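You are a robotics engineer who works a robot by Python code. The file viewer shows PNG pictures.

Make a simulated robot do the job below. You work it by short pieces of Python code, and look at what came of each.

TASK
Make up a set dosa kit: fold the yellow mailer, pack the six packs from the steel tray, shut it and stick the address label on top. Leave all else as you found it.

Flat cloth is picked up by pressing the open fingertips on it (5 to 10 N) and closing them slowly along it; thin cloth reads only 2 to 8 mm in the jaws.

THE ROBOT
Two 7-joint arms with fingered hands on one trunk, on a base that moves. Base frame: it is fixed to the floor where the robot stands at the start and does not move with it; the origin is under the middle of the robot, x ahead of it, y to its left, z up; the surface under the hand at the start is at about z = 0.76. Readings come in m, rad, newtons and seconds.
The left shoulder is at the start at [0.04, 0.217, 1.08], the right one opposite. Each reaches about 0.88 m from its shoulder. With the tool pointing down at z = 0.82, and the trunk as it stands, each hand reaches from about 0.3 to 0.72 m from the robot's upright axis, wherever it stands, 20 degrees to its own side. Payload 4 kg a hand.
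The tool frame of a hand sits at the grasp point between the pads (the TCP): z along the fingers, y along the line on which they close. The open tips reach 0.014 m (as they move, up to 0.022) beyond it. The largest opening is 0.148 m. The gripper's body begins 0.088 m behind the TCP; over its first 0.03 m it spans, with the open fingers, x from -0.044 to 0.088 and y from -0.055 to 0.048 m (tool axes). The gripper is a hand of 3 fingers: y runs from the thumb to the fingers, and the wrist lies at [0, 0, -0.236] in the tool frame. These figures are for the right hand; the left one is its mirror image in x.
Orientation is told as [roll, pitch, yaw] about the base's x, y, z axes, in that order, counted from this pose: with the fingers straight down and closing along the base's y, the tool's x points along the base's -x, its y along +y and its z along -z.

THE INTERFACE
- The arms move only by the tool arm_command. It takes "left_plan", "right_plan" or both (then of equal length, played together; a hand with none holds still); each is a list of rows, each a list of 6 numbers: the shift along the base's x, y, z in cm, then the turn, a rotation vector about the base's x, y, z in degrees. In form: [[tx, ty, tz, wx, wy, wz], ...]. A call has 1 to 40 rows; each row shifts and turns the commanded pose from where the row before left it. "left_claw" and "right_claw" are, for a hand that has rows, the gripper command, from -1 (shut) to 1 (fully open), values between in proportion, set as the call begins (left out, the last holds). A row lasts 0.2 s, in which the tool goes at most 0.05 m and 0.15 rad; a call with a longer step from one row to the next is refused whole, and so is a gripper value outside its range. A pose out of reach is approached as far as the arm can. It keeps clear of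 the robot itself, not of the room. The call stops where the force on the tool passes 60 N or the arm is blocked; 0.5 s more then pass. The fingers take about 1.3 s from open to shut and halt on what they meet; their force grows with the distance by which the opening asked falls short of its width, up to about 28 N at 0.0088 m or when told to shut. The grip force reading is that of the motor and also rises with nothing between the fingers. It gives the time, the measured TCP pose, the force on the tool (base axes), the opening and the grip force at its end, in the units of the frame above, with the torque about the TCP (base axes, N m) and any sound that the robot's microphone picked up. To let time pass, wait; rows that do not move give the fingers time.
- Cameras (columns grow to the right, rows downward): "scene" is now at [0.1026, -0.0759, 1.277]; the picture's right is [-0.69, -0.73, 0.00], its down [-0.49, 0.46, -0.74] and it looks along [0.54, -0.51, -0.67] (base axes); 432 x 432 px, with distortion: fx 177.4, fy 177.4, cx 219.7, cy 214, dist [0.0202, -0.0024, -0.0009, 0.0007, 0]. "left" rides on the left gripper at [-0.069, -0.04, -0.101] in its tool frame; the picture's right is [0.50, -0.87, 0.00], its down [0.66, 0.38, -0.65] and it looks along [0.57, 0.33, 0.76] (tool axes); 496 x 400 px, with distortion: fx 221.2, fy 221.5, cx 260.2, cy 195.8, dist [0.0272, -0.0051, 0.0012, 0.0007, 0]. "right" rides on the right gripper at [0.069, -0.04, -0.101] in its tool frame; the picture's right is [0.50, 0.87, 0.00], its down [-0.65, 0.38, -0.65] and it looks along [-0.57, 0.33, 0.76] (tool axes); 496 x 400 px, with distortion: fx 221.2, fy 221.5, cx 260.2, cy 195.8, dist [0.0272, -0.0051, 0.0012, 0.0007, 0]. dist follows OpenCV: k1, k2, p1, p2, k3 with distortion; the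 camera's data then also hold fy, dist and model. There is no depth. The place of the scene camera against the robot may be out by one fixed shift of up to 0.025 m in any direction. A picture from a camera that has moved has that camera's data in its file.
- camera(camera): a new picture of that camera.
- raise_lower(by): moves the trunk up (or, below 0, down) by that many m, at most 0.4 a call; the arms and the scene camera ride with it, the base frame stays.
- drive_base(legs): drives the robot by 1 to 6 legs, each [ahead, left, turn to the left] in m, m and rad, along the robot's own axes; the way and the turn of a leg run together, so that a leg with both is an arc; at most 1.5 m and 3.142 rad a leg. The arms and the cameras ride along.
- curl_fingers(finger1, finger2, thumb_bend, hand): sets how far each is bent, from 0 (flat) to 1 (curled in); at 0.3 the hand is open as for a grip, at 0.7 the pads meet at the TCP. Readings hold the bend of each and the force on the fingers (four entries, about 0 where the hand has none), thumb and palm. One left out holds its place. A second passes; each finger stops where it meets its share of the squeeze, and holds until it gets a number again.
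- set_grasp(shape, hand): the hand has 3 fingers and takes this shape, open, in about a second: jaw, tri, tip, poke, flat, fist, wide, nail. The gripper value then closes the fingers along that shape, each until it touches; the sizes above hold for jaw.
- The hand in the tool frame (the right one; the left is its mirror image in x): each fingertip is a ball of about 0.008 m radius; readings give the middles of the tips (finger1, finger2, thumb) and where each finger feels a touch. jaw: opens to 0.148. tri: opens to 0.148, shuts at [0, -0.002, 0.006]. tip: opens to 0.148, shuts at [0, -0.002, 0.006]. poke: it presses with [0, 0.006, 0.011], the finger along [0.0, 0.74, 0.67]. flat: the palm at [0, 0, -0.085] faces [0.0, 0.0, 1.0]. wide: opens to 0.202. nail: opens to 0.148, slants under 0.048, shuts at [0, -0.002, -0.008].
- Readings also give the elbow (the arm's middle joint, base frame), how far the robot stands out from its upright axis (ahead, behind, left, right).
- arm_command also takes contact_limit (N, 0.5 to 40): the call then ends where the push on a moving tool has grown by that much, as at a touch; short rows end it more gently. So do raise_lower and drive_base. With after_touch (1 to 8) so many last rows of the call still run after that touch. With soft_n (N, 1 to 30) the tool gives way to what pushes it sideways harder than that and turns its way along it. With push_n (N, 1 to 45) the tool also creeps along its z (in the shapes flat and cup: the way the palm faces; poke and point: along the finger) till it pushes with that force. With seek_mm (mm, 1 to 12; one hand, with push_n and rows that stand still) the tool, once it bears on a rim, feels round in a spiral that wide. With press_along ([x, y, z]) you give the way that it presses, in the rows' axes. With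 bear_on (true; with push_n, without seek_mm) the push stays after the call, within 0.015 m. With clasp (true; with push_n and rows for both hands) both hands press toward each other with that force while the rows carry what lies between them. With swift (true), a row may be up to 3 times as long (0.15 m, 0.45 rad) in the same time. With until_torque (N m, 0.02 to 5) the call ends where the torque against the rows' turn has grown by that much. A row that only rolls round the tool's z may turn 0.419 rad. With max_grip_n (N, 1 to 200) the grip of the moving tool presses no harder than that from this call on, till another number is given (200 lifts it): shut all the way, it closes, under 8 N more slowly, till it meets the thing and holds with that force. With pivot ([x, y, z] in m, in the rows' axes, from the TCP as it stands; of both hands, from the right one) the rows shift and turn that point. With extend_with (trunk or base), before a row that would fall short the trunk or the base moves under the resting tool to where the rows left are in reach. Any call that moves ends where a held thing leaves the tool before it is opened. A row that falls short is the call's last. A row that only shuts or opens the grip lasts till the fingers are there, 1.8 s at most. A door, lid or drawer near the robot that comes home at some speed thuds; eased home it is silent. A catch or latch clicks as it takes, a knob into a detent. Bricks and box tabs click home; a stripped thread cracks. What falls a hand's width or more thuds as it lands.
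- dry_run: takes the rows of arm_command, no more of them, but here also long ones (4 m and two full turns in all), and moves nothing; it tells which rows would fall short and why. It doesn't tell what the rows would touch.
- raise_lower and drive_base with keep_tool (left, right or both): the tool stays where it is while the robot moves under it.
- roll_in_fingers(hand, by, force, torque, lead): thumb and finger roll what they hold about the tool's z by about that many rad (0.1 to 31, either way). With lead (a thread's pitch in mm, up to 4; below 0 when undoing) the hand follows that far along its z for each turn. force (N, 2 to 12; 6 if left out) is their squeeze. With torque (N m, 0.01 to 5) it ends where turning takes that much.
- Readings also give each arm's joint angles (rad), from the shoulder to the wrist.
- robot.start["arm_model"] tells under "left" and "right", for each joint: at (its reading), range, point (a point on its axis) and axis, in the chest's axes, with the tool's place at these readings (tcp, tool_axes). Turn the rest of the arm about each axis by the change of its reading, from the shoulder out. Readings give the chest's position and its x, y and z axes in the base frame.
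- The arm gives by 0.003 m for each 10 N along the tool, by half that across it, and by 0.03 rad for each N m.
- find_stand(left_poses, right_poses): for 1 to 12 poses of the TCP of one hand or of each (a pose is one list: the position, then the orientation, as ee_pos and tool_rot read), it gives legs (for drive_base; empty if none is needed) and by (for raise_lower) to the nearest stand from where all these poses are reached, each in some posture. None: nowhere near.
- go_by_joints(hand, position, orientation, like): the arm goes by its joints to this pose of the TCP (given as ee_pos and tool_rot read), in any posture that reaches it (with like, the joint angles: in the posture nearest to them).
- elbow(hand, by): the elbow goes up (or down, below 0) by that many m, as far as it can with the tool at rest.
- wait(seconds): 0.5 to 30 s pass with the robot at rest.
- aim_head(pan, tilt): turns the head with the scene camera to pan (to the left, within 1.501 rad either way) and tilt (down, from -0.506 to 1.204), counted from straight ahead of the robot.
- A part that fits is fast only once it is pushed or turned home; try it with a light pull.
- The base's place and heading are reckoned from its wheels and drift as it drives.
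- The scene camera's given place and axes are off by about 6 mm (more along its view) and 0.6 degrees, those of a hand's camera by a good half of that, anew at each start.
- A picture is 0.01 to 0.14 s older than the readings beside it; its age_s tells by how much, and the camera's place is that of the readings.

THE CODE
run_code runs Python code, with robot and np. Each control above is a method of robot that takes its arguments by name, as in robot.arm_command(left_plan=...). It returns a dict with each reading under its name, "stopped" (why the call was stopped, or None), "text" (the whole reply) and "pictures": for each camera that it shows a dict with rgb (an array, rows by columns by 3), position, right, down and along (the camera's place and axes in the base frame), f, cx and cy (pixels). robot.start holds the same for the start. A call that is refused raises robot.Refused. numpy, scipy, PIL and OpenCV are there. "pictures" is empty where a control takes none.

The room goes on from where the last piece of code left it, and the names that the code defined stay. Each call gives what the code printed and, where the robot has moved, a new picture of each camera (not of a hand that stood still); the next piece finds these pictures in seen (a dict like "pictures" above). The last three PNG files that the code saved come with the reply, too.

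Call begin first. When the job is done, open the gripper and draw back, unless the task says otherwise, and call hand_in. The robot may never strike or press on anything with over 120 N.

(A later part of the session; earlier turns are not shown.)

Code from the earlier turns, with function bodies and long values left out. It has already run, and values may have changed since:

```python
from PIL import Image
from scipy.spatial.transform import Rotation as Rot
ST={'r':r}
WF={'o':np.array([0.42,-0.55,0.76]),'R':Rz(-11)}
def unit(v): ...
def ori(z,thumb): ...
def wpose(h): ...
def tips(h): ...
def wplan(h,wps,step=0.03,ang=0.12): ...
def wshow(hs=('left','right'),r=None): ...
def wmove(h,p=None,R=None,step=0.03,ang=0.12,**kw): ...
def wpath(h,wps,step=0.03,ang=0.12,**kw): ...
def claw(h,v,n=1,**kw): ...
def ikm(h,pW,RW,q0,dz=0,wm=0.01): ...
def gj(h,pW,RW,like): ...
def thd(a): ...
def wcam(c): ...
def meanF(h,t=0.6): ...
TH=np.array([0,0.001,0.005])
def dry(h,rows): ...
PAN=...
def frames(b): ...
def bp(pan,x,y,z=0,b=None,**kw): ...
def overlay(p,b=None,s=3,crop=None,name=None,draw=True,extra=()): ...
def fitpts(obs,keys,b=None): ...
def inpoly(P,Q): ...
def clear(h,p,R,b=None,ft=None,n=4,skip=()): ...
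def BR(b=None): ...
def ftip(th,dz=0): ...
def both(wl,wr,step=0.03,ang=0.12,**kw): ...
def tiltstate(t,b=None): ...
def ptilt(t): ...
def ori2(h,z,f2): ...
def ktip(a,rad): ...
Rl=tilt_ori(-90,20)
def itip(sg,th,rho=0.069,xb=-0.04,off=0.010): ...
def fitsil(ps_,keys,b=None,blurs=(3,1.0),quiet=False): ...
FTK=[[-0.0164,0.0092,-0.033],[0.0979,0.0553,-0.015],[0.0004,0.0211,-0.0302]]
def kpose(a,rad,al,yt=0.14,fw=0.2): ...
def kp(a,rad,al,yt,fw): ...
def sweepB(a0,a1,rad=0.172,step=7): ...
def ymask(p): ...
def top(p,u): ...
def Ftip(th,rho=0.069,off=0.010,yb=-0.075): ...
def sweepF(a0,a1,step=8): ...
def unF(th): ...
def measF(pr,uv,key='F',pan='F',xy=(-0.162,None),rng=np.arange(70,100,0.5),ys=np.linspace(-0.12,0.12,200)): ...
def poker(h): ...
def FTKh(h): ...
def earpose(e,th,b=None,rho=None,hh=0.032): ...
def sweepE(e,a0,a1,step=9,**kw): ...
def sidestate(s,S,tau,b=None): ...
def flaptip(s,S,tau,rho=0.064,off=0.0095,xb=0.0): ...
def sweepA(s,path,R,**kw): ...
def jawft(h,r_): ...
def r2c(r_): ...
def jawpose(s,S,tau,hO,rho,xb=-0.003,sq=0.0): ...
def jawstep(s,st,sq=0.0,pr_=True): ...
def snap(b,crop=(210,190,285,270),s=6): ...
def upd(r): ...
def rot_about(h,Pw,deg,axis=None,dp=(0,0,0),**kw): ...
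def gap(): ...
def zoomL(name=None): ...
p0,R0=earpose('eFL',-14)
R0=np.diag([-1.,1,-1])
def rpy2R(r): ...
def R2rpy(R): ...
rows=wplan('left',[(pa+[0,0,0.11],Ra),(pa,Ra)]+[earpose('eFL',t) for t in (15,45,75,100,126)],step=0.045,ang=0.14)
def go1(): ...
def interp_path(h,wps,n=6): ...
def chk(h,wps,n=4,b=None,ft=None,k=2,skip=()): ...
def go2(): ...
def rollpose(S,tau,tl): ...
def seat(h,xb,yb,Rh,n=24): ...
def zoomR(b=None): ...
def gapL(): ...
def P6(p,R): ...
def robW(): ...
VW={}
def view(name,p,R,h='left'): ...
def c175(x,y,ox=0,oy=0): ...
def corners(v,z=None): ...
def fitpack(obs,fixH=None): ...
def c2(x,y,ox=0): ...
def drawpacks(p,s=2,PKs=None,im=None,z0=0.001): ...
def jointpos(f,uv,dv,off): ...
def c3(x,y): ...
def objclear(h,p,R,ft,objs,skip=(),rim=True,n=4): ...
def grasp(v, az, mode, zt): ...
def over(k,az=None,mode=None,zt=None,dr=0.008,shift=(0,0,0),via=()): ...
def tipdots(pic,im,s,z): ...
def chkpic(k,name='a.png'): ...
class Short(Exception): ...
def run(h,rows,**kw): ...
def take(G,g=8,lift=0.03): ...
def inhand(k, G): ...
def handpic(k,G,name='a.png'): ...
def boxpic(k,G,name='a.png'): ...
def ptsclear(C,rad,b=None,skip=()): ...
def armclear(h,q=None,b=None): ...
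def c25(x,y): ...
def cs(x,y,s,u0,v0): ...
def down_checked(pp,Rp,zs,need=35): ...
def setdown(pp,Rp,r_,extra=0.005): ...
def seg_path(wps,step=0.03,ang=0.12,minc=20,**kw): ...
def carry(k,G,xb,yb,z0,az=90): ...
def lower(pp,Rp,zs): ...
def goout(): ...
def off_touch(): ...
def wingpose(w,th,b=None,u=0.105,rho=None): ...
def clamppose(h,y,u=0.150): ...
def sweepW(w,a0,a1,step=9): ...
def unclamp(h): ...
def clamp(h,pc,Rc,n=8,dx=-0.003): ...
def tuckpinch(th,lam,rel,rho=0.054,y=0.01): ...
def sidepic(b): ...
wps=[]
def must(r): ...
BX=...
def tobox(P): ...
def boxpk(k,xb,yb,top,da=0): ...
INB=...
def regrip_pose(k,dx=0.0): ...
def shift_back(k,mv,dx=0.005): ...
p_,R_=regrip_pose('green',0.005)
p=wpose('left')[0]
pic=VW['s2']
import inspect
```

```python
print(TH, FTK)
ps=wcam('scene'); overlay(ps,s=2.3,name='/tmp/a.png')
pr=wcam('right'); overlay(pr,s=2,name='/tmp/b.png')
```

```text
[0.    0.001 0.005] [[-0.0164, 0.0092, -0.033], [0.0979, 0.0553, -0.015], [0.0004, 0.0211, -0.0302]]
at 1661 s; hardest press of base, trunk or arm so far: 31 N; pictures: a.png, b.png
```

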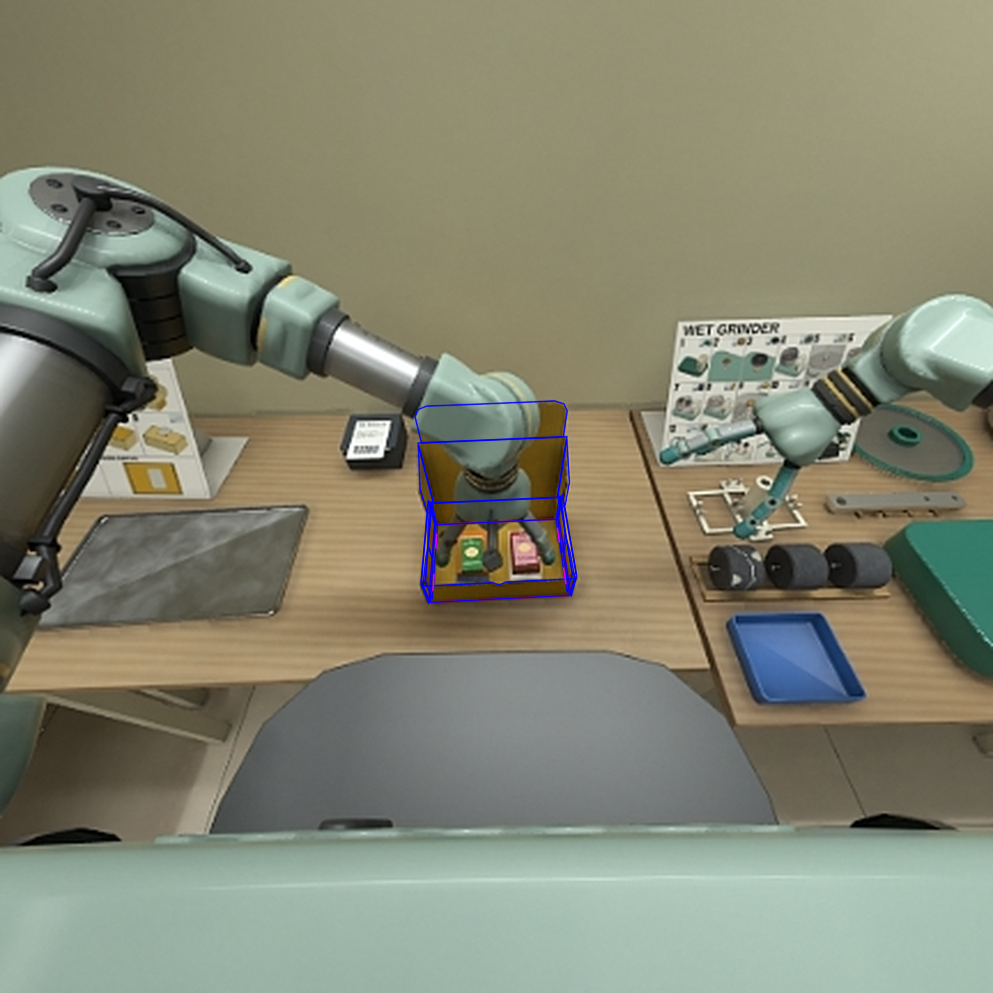

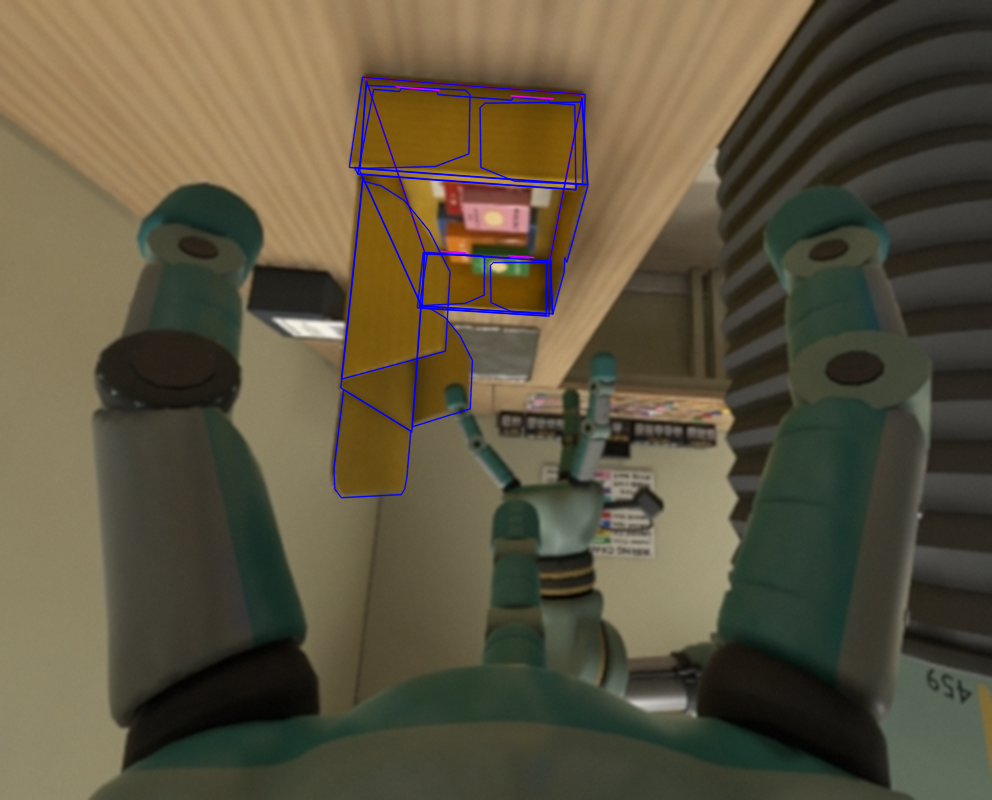

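```python
TP=[(-0.7,-1.5,0),(2,-2,8),(10,-2.5,12),(20,-2.5,12),(30,-2.5,8),(45,-2.5,4),(60,-2,0),(75,-2,-4),(90,-2,-7),(102,-2,-9)]
for t in TP:
    p,R,b=tuckpinch(*t); print(t,(p*1000).round(),R[:,2].round(2),'wrist',((p-0.236*R[:,2])*1000).round(),clear('left',p,R,b=b,ft=jawft(0.008),n=3,skip=('T',)))
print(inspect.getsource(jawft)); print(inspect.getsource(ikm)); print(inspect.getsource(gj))
p0,R0,b0=tuckpinch(*TP[0])
pl,Rl=wpose('left')
wps=[(np.array([0.02,0.0,0.36]),Rl),(np.array([0.05,0.01,0.37]),ori([0.1,0,-1],thd(60))),(p0+[-0.05,0,0.075],R0),(p0+[0,0,0.075],R0),(p0,R0)]
rows=wplan('left',wps,step=0.045,ang=0.14); dry('left',rows)
wps2=wps+[tuckpinch(*t)[:2] for t in TP[3::3]]
rows=wplan('left',wps2,step=0.15,ang=0.5); print(len(rows)); print(robot.dry_run(left_plan=rows)['text'][:900])
print(ST['r']['left_joint angles'], [ (j['range']) for j in robot.start['arm_model']['left']['joints']] if 'joints' in robot.start['arm_model']['left'] else robot.start['arm_model']['left'].keys())
```

```text
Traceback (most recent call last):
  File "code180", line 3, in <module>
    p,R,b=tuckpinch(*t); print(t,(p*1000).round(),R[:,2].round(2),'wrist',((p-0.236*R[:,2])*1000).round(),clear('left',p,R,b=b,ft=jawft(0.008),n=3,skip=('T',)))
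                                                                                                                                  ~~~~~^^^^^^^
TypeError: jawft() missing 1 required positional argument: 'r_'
at 1661 s; hardest press of base, trunk or arm so far: 31 N; pictures: none, as the robot has not moved
```

```python
for t in TP:
    p,R,b=tuckpinch(*t); print(t,(p*1000).round(),R[:,2].round(2),'wrist',((p-0.236*R[:,2])*1000).round(),clear('left',p,R,b=b,ft=jawft('left',0.008),n=3,skip=('T',)))
p0,R0,b0=tuckpinch(*TP[0])
pl,Rl=wpose('left')
wps=[(np.array([0.02,0.0,0.36]),Rl),(np.array([0.05,0.01,0.37]),ori([0.1,0,-1],thd(60))),(p0+[-0.05,0,0.075],R0),(p0+[0,0,0.075],R0),(p0,R0)]
rows=wplan('left',wps,step=0.045,ang=0.14); dry('left',rows)
wps2=wps+[tuckpinch(*t)[:2] for t in TP[3::3]]
rows=wplan('left',wps2,step=0.15,ang=0.5); print(len(rows)); print(robot.dry_run(left_plan=rows)['text'][:900])
print(ST['r']['left_joint angles'])
```

```text
(-0.7, -1.5, 0) [163.  12. 300.] [ 0.02  0.   -1.  ] wrist [158.  12. 536.] f1T-lid:42 f2T-lid:42 thT-lid:42
(2, -2, 8) [162.  12. 299.] [ 0.2   0.01 -0.98] wrist [116.  11. 531.] f1T-lid:41 f2T-lid:41 thT-lid:43
(10, -2.5, 12) [156.  12. 298.] [ 0.39  0.01 -0.92] wrist [ 64.   9. 515.] f1T-lid:41 f2T-lid:41 thT-lid:43
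(20, -2.5, 12) [147.  12. 294.] [ 0.54  0.02 -0.84] wrist [ 19.   7. 493.] f1T-lid:41 f2T-lid:41 thT-lid:43
(30, -2.5, 8) [138.  11. 290.] [ 0.63  0.02 -0.78] wrist [-10.   6. 474.] f1T-lid:41 f2T-lid:41 thT-lid:43
(45, -2.5, 4) [127.  11. 280.] [ 0.76  0.03 -0.65] wrist [-53.   5. 433.] f1T-lid:42 f2T-lid:42 thT-lid:43
(60, -2, 0) [117.  11. 268.] [ 0.88  0.03 -0.48] wrist [-90.   4. 381.] f1T-lid:42 f2T-lid:42 thT-lid:42
(75, -2, -4) [112.  10. 254.] [ 0.95  0.03 -0.3 ] wrist [-113.    3.  326.] thT-lid:42 f1T-lid:43 f2T-lid:43
(90, -2, -7) [111.  10. 239.] [ 0.99  0.03 -0.1 ] wrist [-124.    2.  262.] thT-lid:42 f1T-lid:43 f2T-lid:43
(102, -2, -9) [113.  11. 227.] [1.   0.03 0.08] wrist [-122.    2.  210.] f1T-lid:40 f2T-lid:40 thT-lid:41
24 every row is in reach
15
every row is in reach
left fingertips at the last pose, as now bent (base frame): [[0.536, -0.496, 0.947], [0.512, -0.636, 0.947], [0.515, -0.564, 1.07]]
[1.747, 0.176, -2.04, 1.958, 1.784, -1.335, 1.141]
at 1661 s; hardest press of base, trunk or arm so far: 31 N; pictures: scene
```

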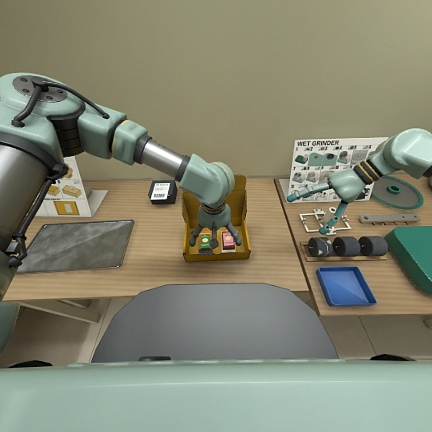

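```python
must(wpath('left',wps[:3],step=0.04,ang=0.14,left_claw=r2c(0.032)))
print(armclear('left'))
must(wmove('left',p0+[0,0,0.055],R0,step=0.02,contact_limit=3))
wshow(); print(tips('left')); print(armclear('left'))
pr=wcam('right'); overlay(pr,s=4,crop=(120,20,340,330),name='/tmp/a.png')
pl_=wcam('left'); overlay(pl_,s=2,name='/tmp/b.png')
```

```text
((244, 'T'), array([-0.009,  0.266,  0.569]))
left W [163.4  13.3 353.7] z [ 0.02  0.   -1.  ] th [1.   0.03 0.02] F [-0.5  0.2  0.1] w 0.0465 ff [0.1, 0.0, 0.0, 0.1, 0.0] q [1.64, 0.17, -1.43, 1.24, 2.3, -2.13, -1.3]
right W [  58.2 -289.7  269.3] z [-0.   0.6 -0.8] th [ 0.91 -0.34 -0.26] F [0.8 0.9 1. ] w 0.1473 ff [0.0, 0.1, 0.0, 0.0, 0.0] q [1.31, 1.16, -1.4, 1.69, 2.46, -1.45, -1.88]
   left joints allow a turn about the tool's z of : [2.094, -4.887]
   hardest press of base, trunk or arm so far : 31 N
[[ 0.14623648  0.03922683  0.34685706]
 [ 0.14758889 -0.01545889  0.34764638]
 [ 0.19556818  0.01479797  0.34887526]]
((213, 'T'), array([-0.003,  0.244,  0.547]))
at 1669 s; hardest press of base, trunk or arm so far: 31 N; pictures: scene, left, a.png, b.png
```

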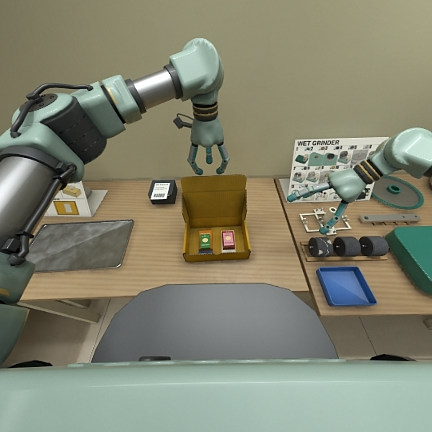

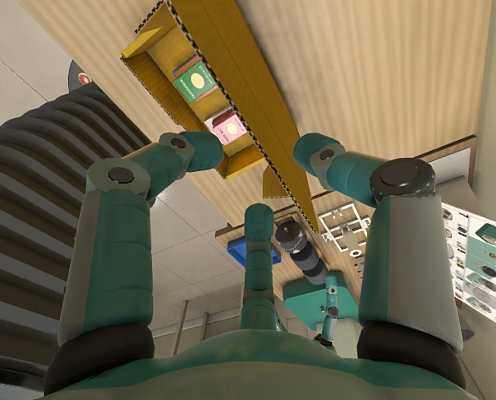

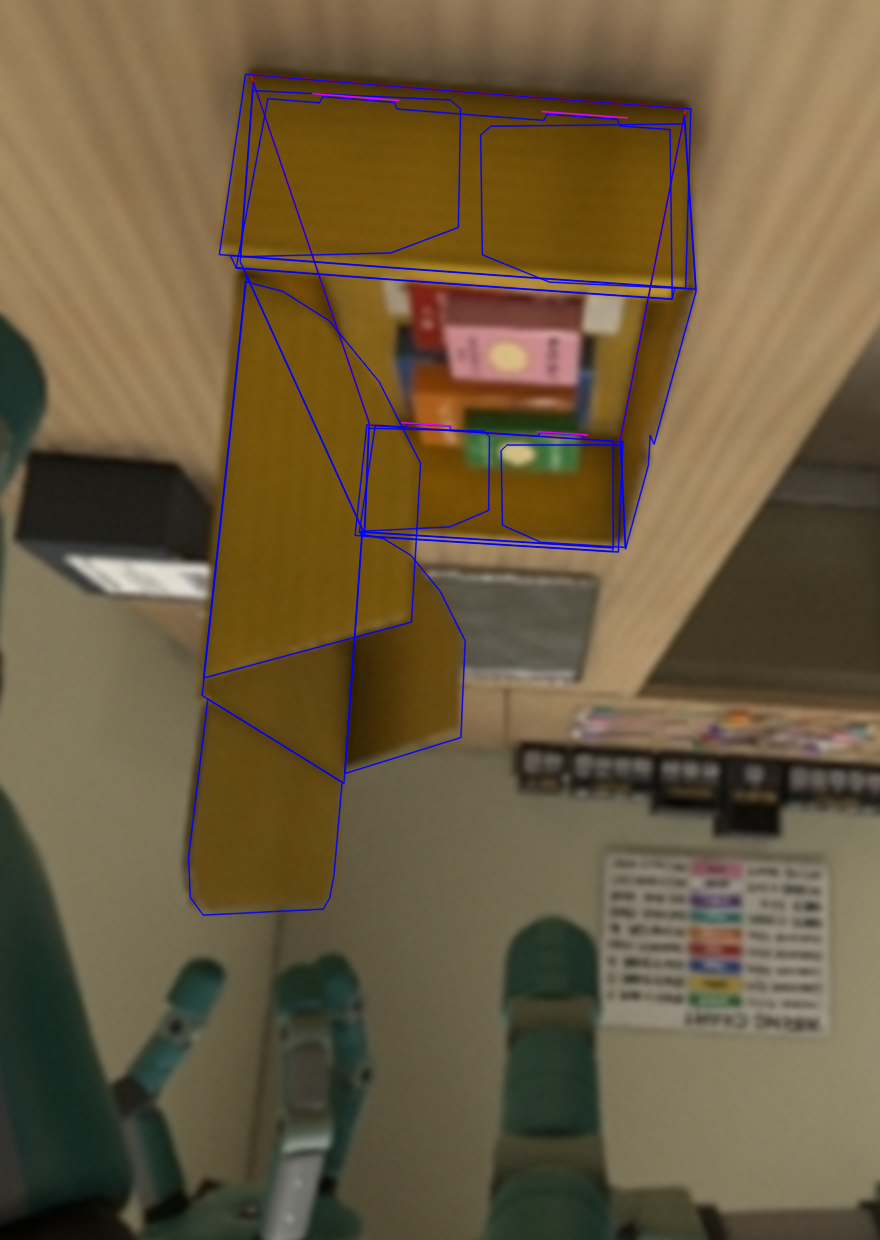

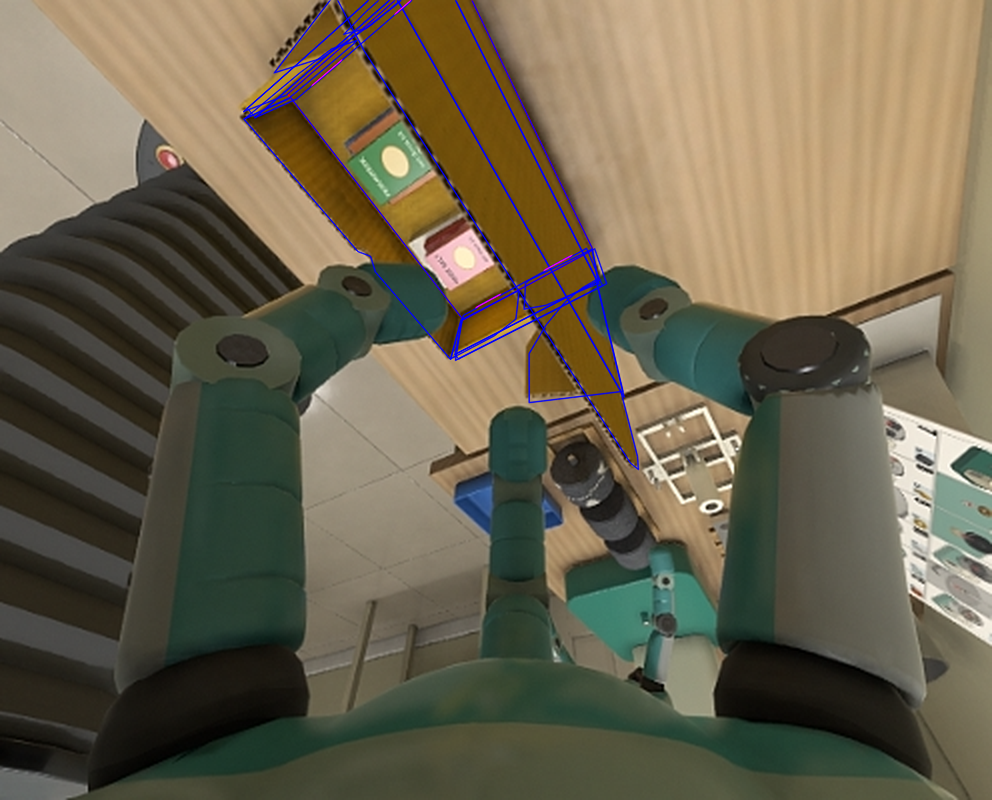

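```python
F0=meanF('left',0.8); print('F0',F0.round(2))
must(wmove('left',p0+[0,0,0.002],R0,step=0.012,contact_limit=2.5))
must(wmove('left',p0,R0,step=0.004,left_claw=r2c(0.014)))
claw('left',-1,n=4,max_grip_n=200)
print('pinched',(meanF('left',0.8)-F0).round(2),ST['r']['left_finger forces'],ST['r']['left_fingertips'],ST['r'].get('left_touch'))
wshow(('left',))
pr=wcam('right'); overlay(pr,s=4,crop=(120,20,340,330),name='/tmp/a.png')
```

```text
F0 [ 0.07  0.16 -0.28]
pinched [-0.36  0.15  0.48] [0.0, 0.0, 0.0, 0.1, 26.7, 0.0] [[-0.0041, 0.0035, 0.0061], [0.0048, 0.0036, 0.0048], [0.0005, -0.0101, 0.0048]] [None, None, [-0.0001, -0.0063, 0.0044]]
left W [164.4  10.9 300.3] z [ 0.02  0.   -1.  ] th [1.   0.03 0.02] F [ 0.8 -0.4 -0.4] w 0.0031 ff [0.0, 0.0, 0.0, 0.1, 26.7] q [1.53, 0.17, -1.43, 1.25, 2.17, -2.06, -1.34]
   left_mean force : [-0.22, 0.36, 0.2]
   left_touch : [None, None, [-0.0001, -0.0063, 0.0044]]
   right_mean force : [-0.07, 0.31, -0.09]
   hardest press of base, trunk or arm so far : 31 N
at 1676 s; hardest press of base, trunk or arm so far: 31 N; pictures: scene, left, a.png
```

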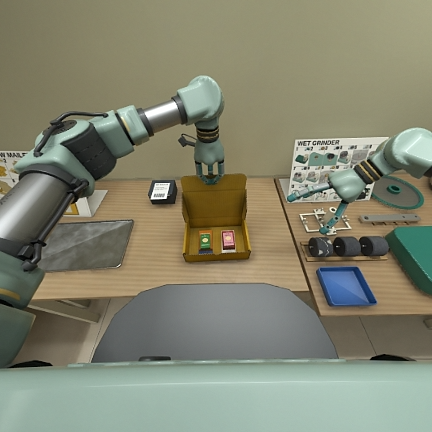

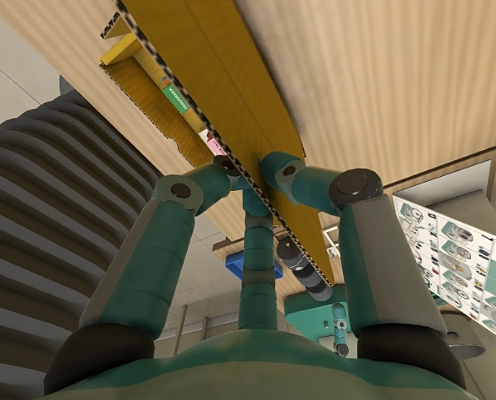

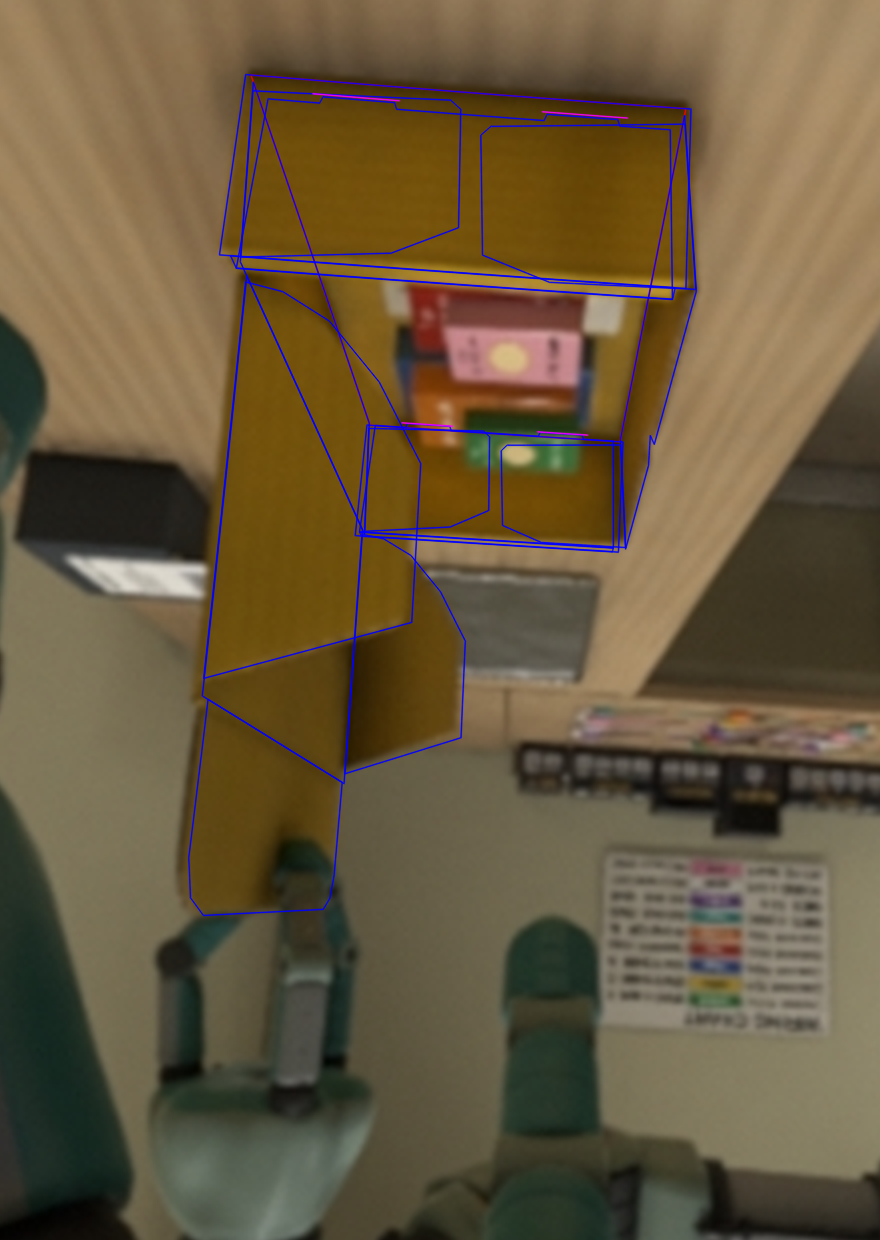

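```python
def tstep(t,**kw):
    p,R,b=tuckpinch(*t); r=wmove('left',p,R,step=0.008,ang=0.06,**kw)
    F=meanF('left',0.6)-F0; pm,Rm=wpose('left')
    print(t,'F',F.round(1),'tq',(WF['R'].T@np.array(ST['r']['left_torque'])).round(2),'dp',((pm-p)*1000).round(1),ST['r']['left_finger forces'],r['stopped'])
    return F,b
for t in TP[1:5]:
    F,b=tstep(t)
    if F[2]<-2.5 or np.linalg.norm(F)>16: break
pr=wcam('right'); overlay(pr,b,s=4,crop=(120,20,340,330),name='/tmp/a.png')
```

```text
(2, -2, 8) F [-0.4 -0.1  0.3] tq [-0.01  0.18 -0.02] dp [-2.1  1.3 -1. ] [0.1, 0.0, 0.1, 0.0, 26.2, 0.0] None
(10, -2.5, 12) F [-0.8 -0.4 -0. ] tq [-0.03  0.24 -0.01] dp [ 0.4 -0.3  0. ] [0.0, 0.1, 0.0, 0.0, 26.8, 0.0] None
(20, -2.5, 12) F [-0.5 -0.4  0.3] tq [-0.    0.32  0.02] dp [ 1.  -0.2 -0.3] [0.1, 0.1, 0.1, 0.0, 27.6, 0.0] None
(30, -2.5, 8) F [-0.8 -0.9  0.1] tq [-0.01  0.3  -0.01] dp [-0.4 -0.4  0.4] [0.0, 0.1, 0.0, 0.0, 27.9, 0.0] None
at 1683 s; hardest press of base, trunk or arm so far: 31 N; pictures: scene, left, a.png
```

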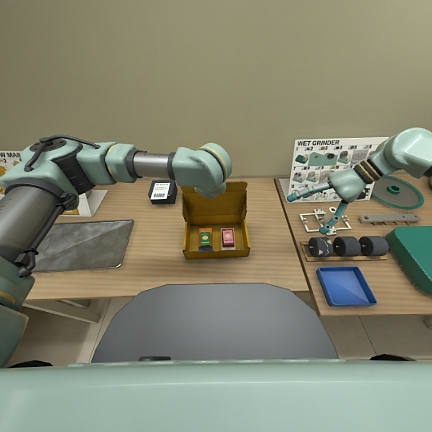

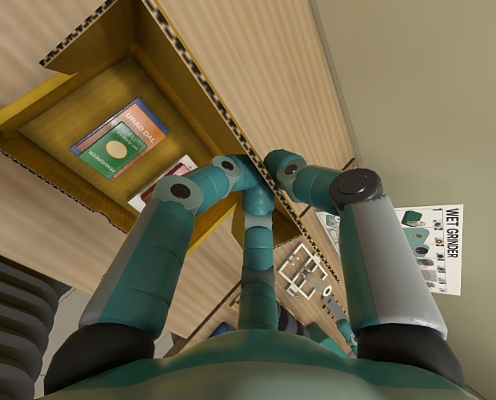

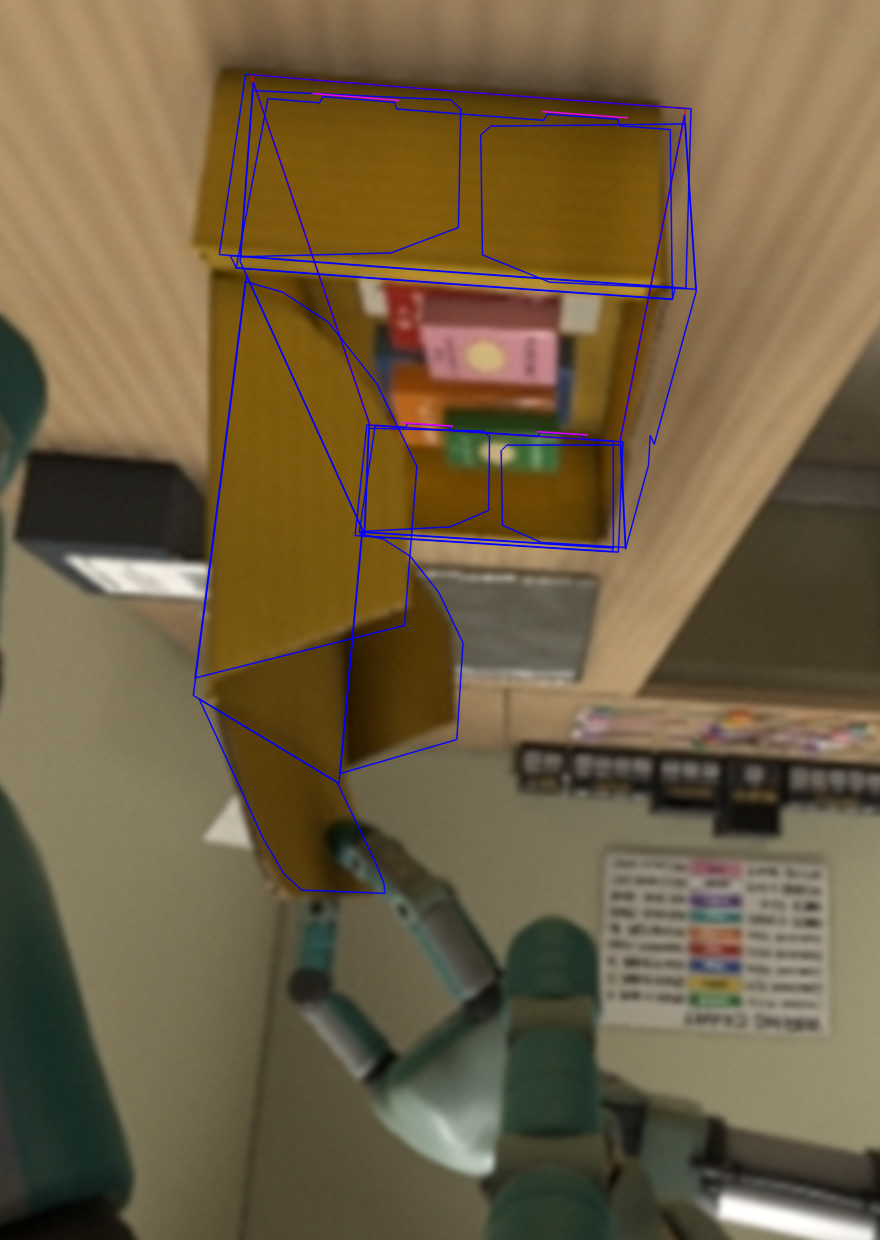

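```python
def cR(u,v,s=4,c=(120,20)): return ((u+0.5)/s-0.5+c[0],(v+0.5)/s-0.5+c[1])
pr=wcam('right')
obs=[(pr,'SR',(0.086,-0.128),cR(222,69)),(pr,'SR',(-0.086,-0.128),cR(662,102)),(pr,'SR',(0.086,-0.207),cR(194,245)),(pr,'wR',(0.297,-0.187),cR(410,606)),(pr,'lid',(0.326,-0.1175),cR(214,682)),(pr,'wL',(0.297,0.187),cR(455,722)),(pr,'lid',(0.326,0.1175),cR(348,766)),(pr,'T',(0.399,-0.092),cR(283,897))]
b1=fitpts(obs,['x','y','yaw','lid','T'],dict(BX,T=25))
overlay(pr,b1,s=4,crop=(120,20,340,330),name='/tmp/a.png')
pl_=wcam('left'); overlay(pl_,b1,s=2.5,name='/tmp/b.png')
print(tips('left').round(4), tobox(tips('left')[0]))
print(ST['r']['left_touch'],ST['r']['left_fingertips'])
```

```text
{'x': 0.1038, 'y': -0.0014, 'yaw': 1.4, 'lid': 3.2, 'T': 14.7} res [-1.1 -0.8  1.1  0.7 -1.   0.6  1.1 -0.7 -0.9  2.4  0.9  1.1 -0.7  3.8
  0.4  1.2]
[[0.1389 0.015  0.2848]
 [0.138  0.0062 0.2842]
 [0.1505 0.0116 0.2921]] [0.04634472 0.01358187 0.28477161]
[None, None, [-0.0002, -0.0079, 0.0048]] [[-0.004, 0.0023, 0.0051], [0.0048, 0.0036, 0.0048], [-0.0002, -0.0113, 0.0065]]
at 1683 s; hardest press of base, trunk or arm so far: 31 N; pictures: a.png, b.png
```

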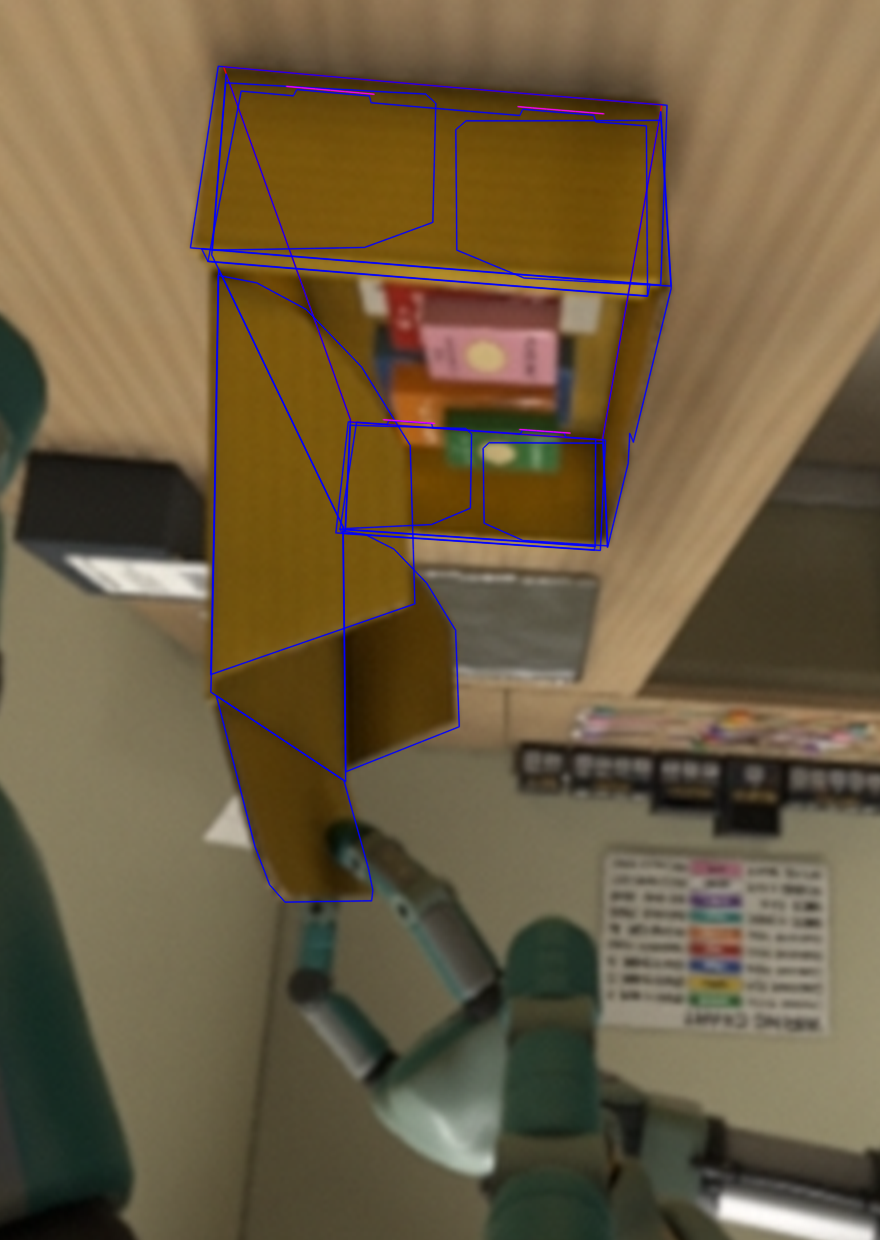

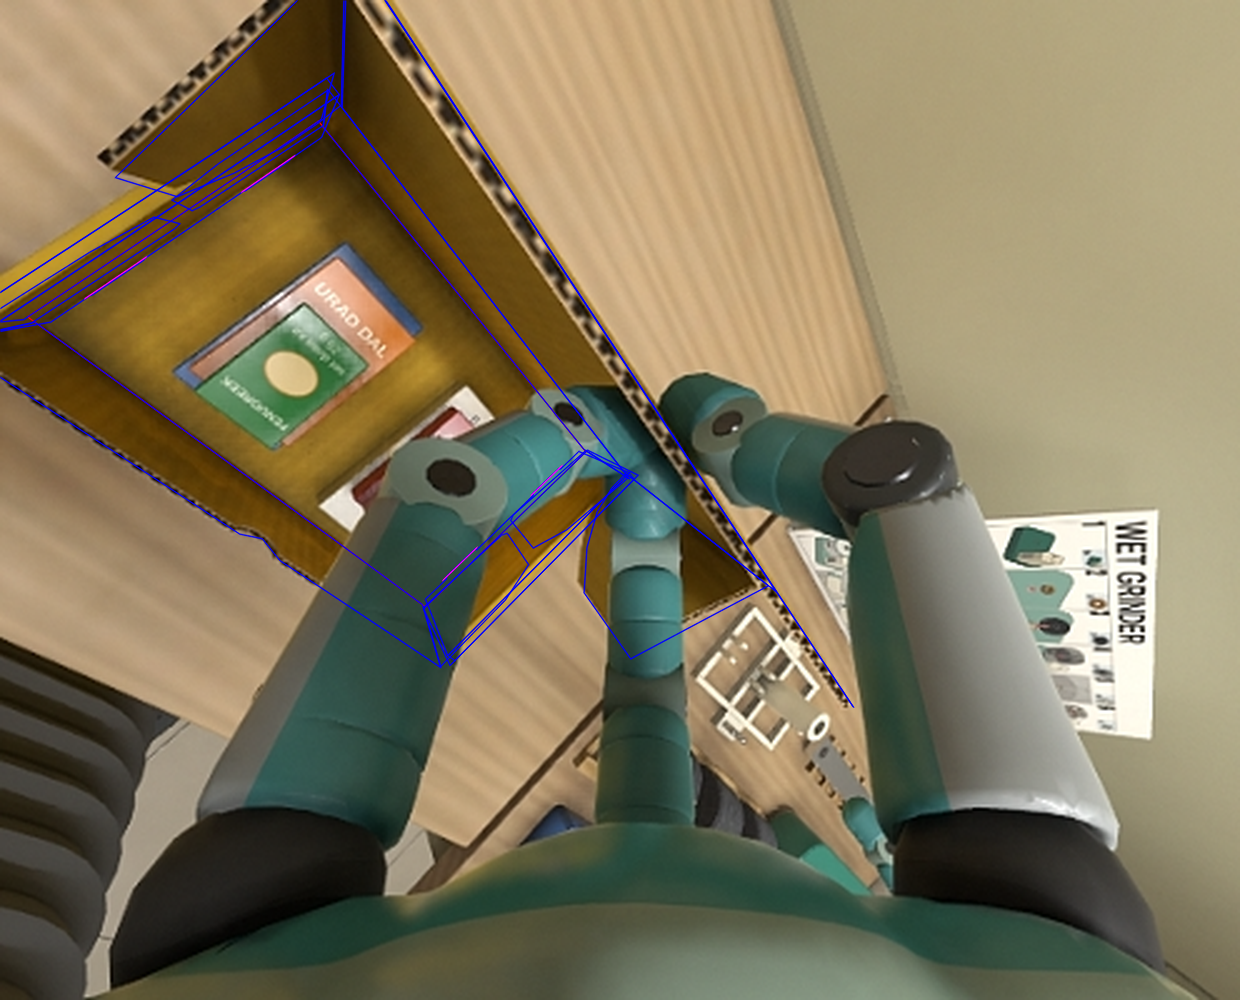

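```python
BX.update(x=0.1035,y=-0.0005,yaw=1.7,lid=3.0,T=17.5)
CT=np.array([0,-0.005,0.005])
pl,Rl=wpose('left'); Pc=pl+Rl@CT
RT,tT=frames(BX)['T']; loc=RT.T@(Pc-tT); print('contact in flap',(loc*1000).round(1))
def tp2(th,lam,rel,loc):
    b=dict(BX,T=th,lid=lam); P=bp('T',loc[0],loc[1],loc[2],b); z=unit(bp('T',0.326,0,0,b)-bp('T',0.38,0,0,b)); ey=BR()@[0,1,0]
    z=Rot.from_rotvec(-ey*np.radians(rel)).apply(z); R=ori(z,np.cross(z,ey)); return P-R@CT,R,b
def tstep(t,**kw):
    p,R,b=tp2(*t,loc); r=wmove('left',p,R,step=0.004,ang=0.04,**kw)
    F=meanF('left',0.6)-F0; pm,Rm=wpose('left')
    print(t,'F',F.round(1),'tq',(WF['R'].T@np.array(ST['r']['left_torque'])).round(2),'dp',((pm-p)*1000).round(1),ST['r']['left_finger forces'][4],r['stopped'])
    return F,b
for t in [(17.5,3,15),(25,1.5,10),(32,0.5,6),(40,0,3)]:
    p,R,b=tp2(*t,loc); print(t,((p-pl)*1000).round(1),R[:,2].round(2))
for t in [(25,1.5,10),(32,0.5,6),(40,0,3)]:
    F,b=tstep(t)
    if F[2]<-2.5 or np.linalg.norm(F)>16: break
pr=wcam('right'); overlay(pr,b,s=4,crop=(120,20,340,330),name='/tmp/a.png')
```

```text
contact in flap [377.5  10.5  -0.9]
(17.5, 3, 15) [-0.  0. -0.] [ 0.63  0.02 -0.78]
(25, 1.5, 10) [-0.6  0.  -2.1] [ 0.64  0.02 -0.77]
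(32, 0.5, 6) [-2.4 -0.  -5. ] [ 0.67  0.02 -0.75]
(40, 0, 3) [-6.3 -0.2 -9.6] [ 0.72  0.02 -0.69]
(25, 1.5, 10) F [-0.6 -0.2  0.1] tq [0.03 0.32 0.02] dp [ 0.3 -0.1  0.1] 27.9 None
(32, 0.5, 6) F [-1.7  0.2  2.9] tq [-0.02  0.24  0.01] dp [-0.9  0.9  1.4] 28.3 None
(40, 0, 3) F [-1.9  2.   6.2] tq [0.03 0.15 0.05] dp [-1.1  0.6  2.5] 28.1 None
at 1687 s; hardest press of base, trunk or arm so far: 31 N; pictures: scene, left, a.png
```

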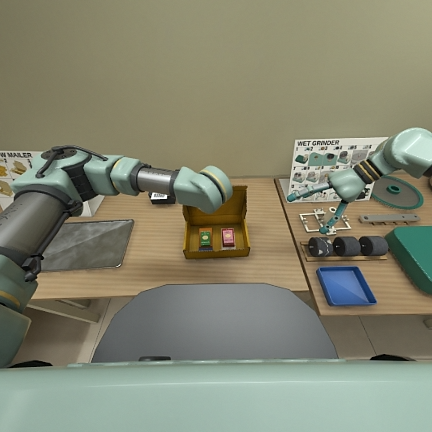

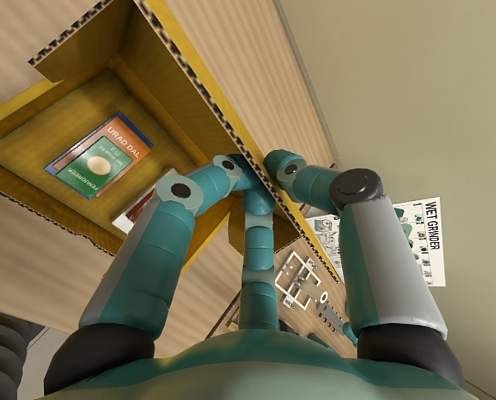

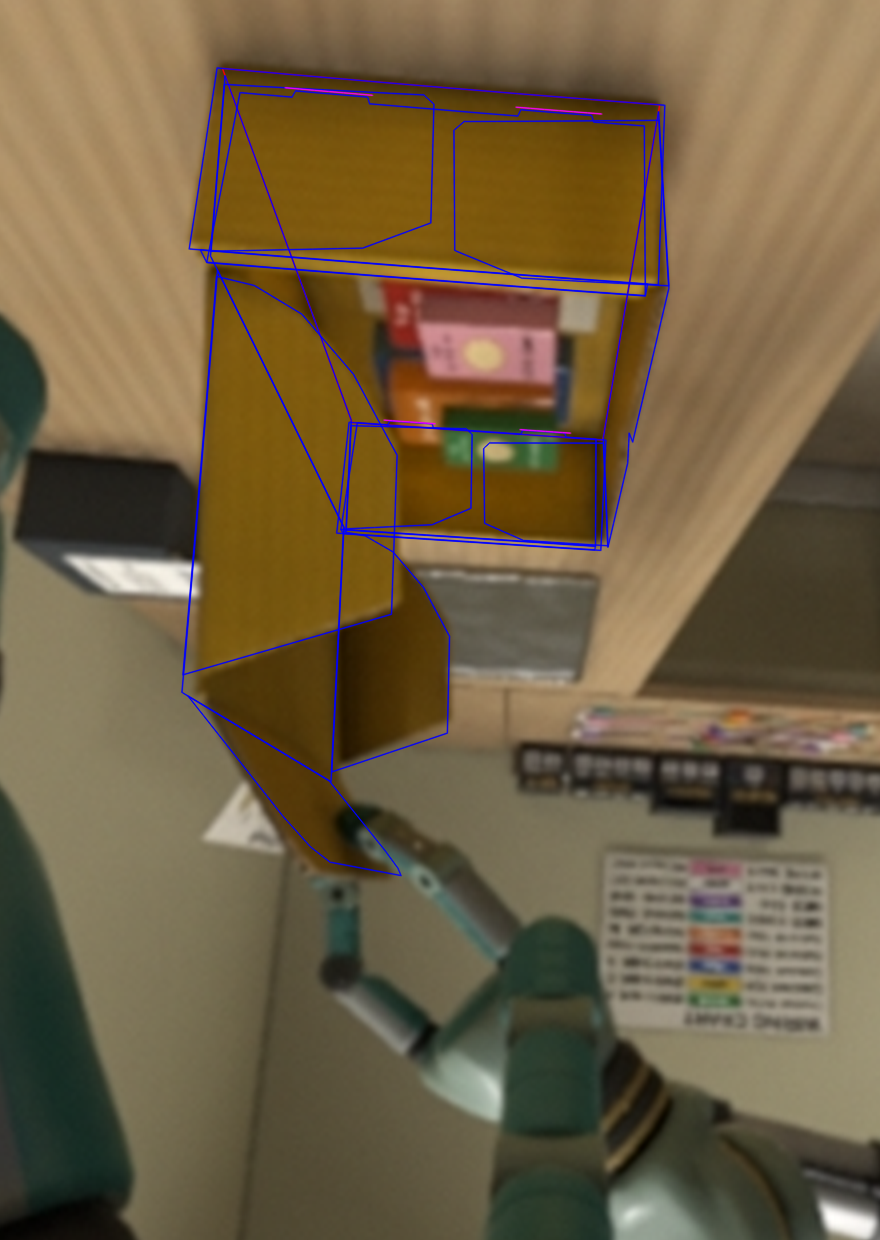

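```python
for t in [(48,-0.5,2),(57,-1,1),(66,-1,0),(76,-1,-2)]:
    F,b=tstep(t)
    if F[2]<-2.5 or np.linalg.norm(F)>16: break
pr=wcam('right'); overlay(pr,b,s=4,crop=(120,20,340,330),name='/tmp/a.png'); print(armclear('left',b=b))
```

```text
(48, -0.5, 2) F [-2.3  3.8  7.4] tq [0.01 0.01 0.  ] dp [ 0.9  1.2 -0.5] 28.2 None
(57, -1, 1) F [-1.5  2.6  6.3] tq [ 0.02 -0.02  0.  ] dp [ 0.  -0.5  0.6] 27.9 None
(66, -1, 0) F [-1.4  1.4  5.4] tq [-0.02 -0.05  0.02] dp [-0.3 -0.9 -0.9] 28.4 None
(76, -1, -2) F [-1.6  0.6  6.3] tq [ 0.01 -0.09 -0.02] dp [ 0.3 -1.1  0.4] 29.3 None
((124, 'T'), array([-0.037,  0.265,  0.374]))
at 1695 s; hardest press of base, trunk or arm so far: 31 N; pictures: scene, left, a.png
```

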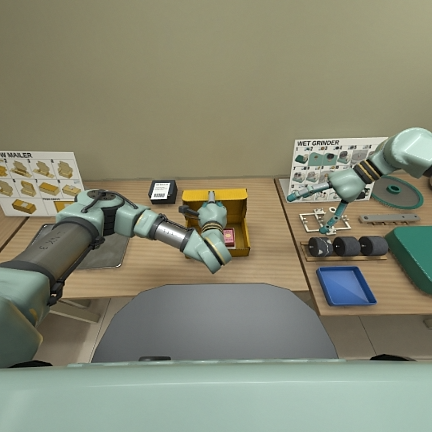

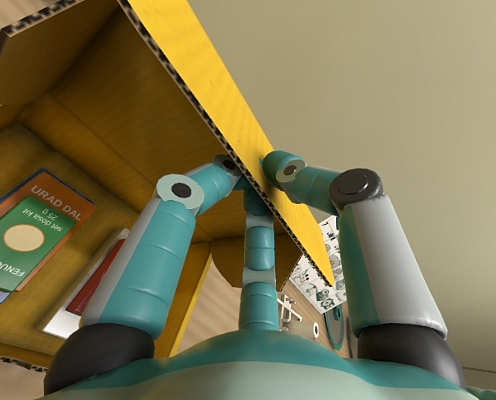

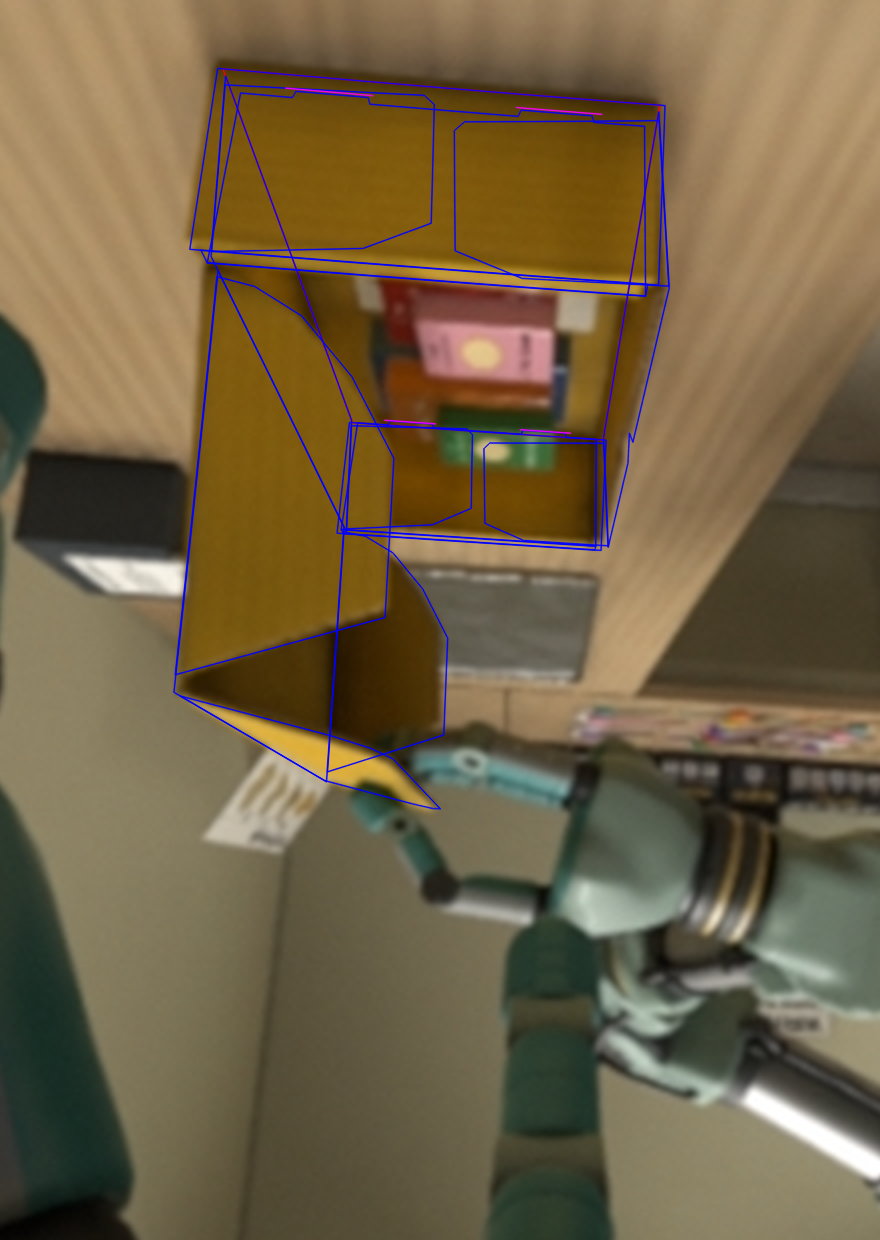

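```python
for t in [(85,-1,-2),(93,-1,-2),(101,-1,-2)]:
    F,b=tstep(t)
    if F[2]<-2.5 or np.linalg.norm(F)>16: break
pr=wcam('right'); overlay(pr,b,s=4,crop=(120,20,340,330),name='/tmp/a.png'); print(armclear('left',b=b))
for t in [(90,-1,-1),(80,-1,0),(72,-1,0)]:
    F,b=tstep(t)
    if F[2]<0.8: break
pr=wcam('right'); overlay(pr,b,s=4,crop=(120,20,340,330),name='/tmp/b.png')
```

```text
(85, -1, -2) F [-1.6 -1.1  4.8] tq [ 0.01 -0.08  0.  ] dp [-2.2 -1.3  0.4] 28.6 None
(93, -1, -2) F [-1.5 -3.7  5.5] tq [ 0.02 -0.09  0.  ] dp [ 1.2 -1.9 -0.6] 29.1 None
(101, -1, -2) F [-1.  -3.   4.7] tq [ 0.04 -0.07 -0.01] dp [ 0.3  1.2 -0.3] 28.7 None
((111, 'F'), array([-0.067,  0.249,  0.315]))
(90, -1, -1) F [-0.3 -1.7  2.8] tq [ 0.01 -0.06 -0.03] dp [ 1.9  1.7 -1.1] 27.5 None
(80, -1, 0) F [-0.1  2.   0.4] tq [-0.02  0.04 -0.03] dp [-1.2  1.1  0.4] 26.5 None
at 1705 s; hardest press of base, trunk or arm so far: 31 N; pictures: scene, left, a.png, b.png
```

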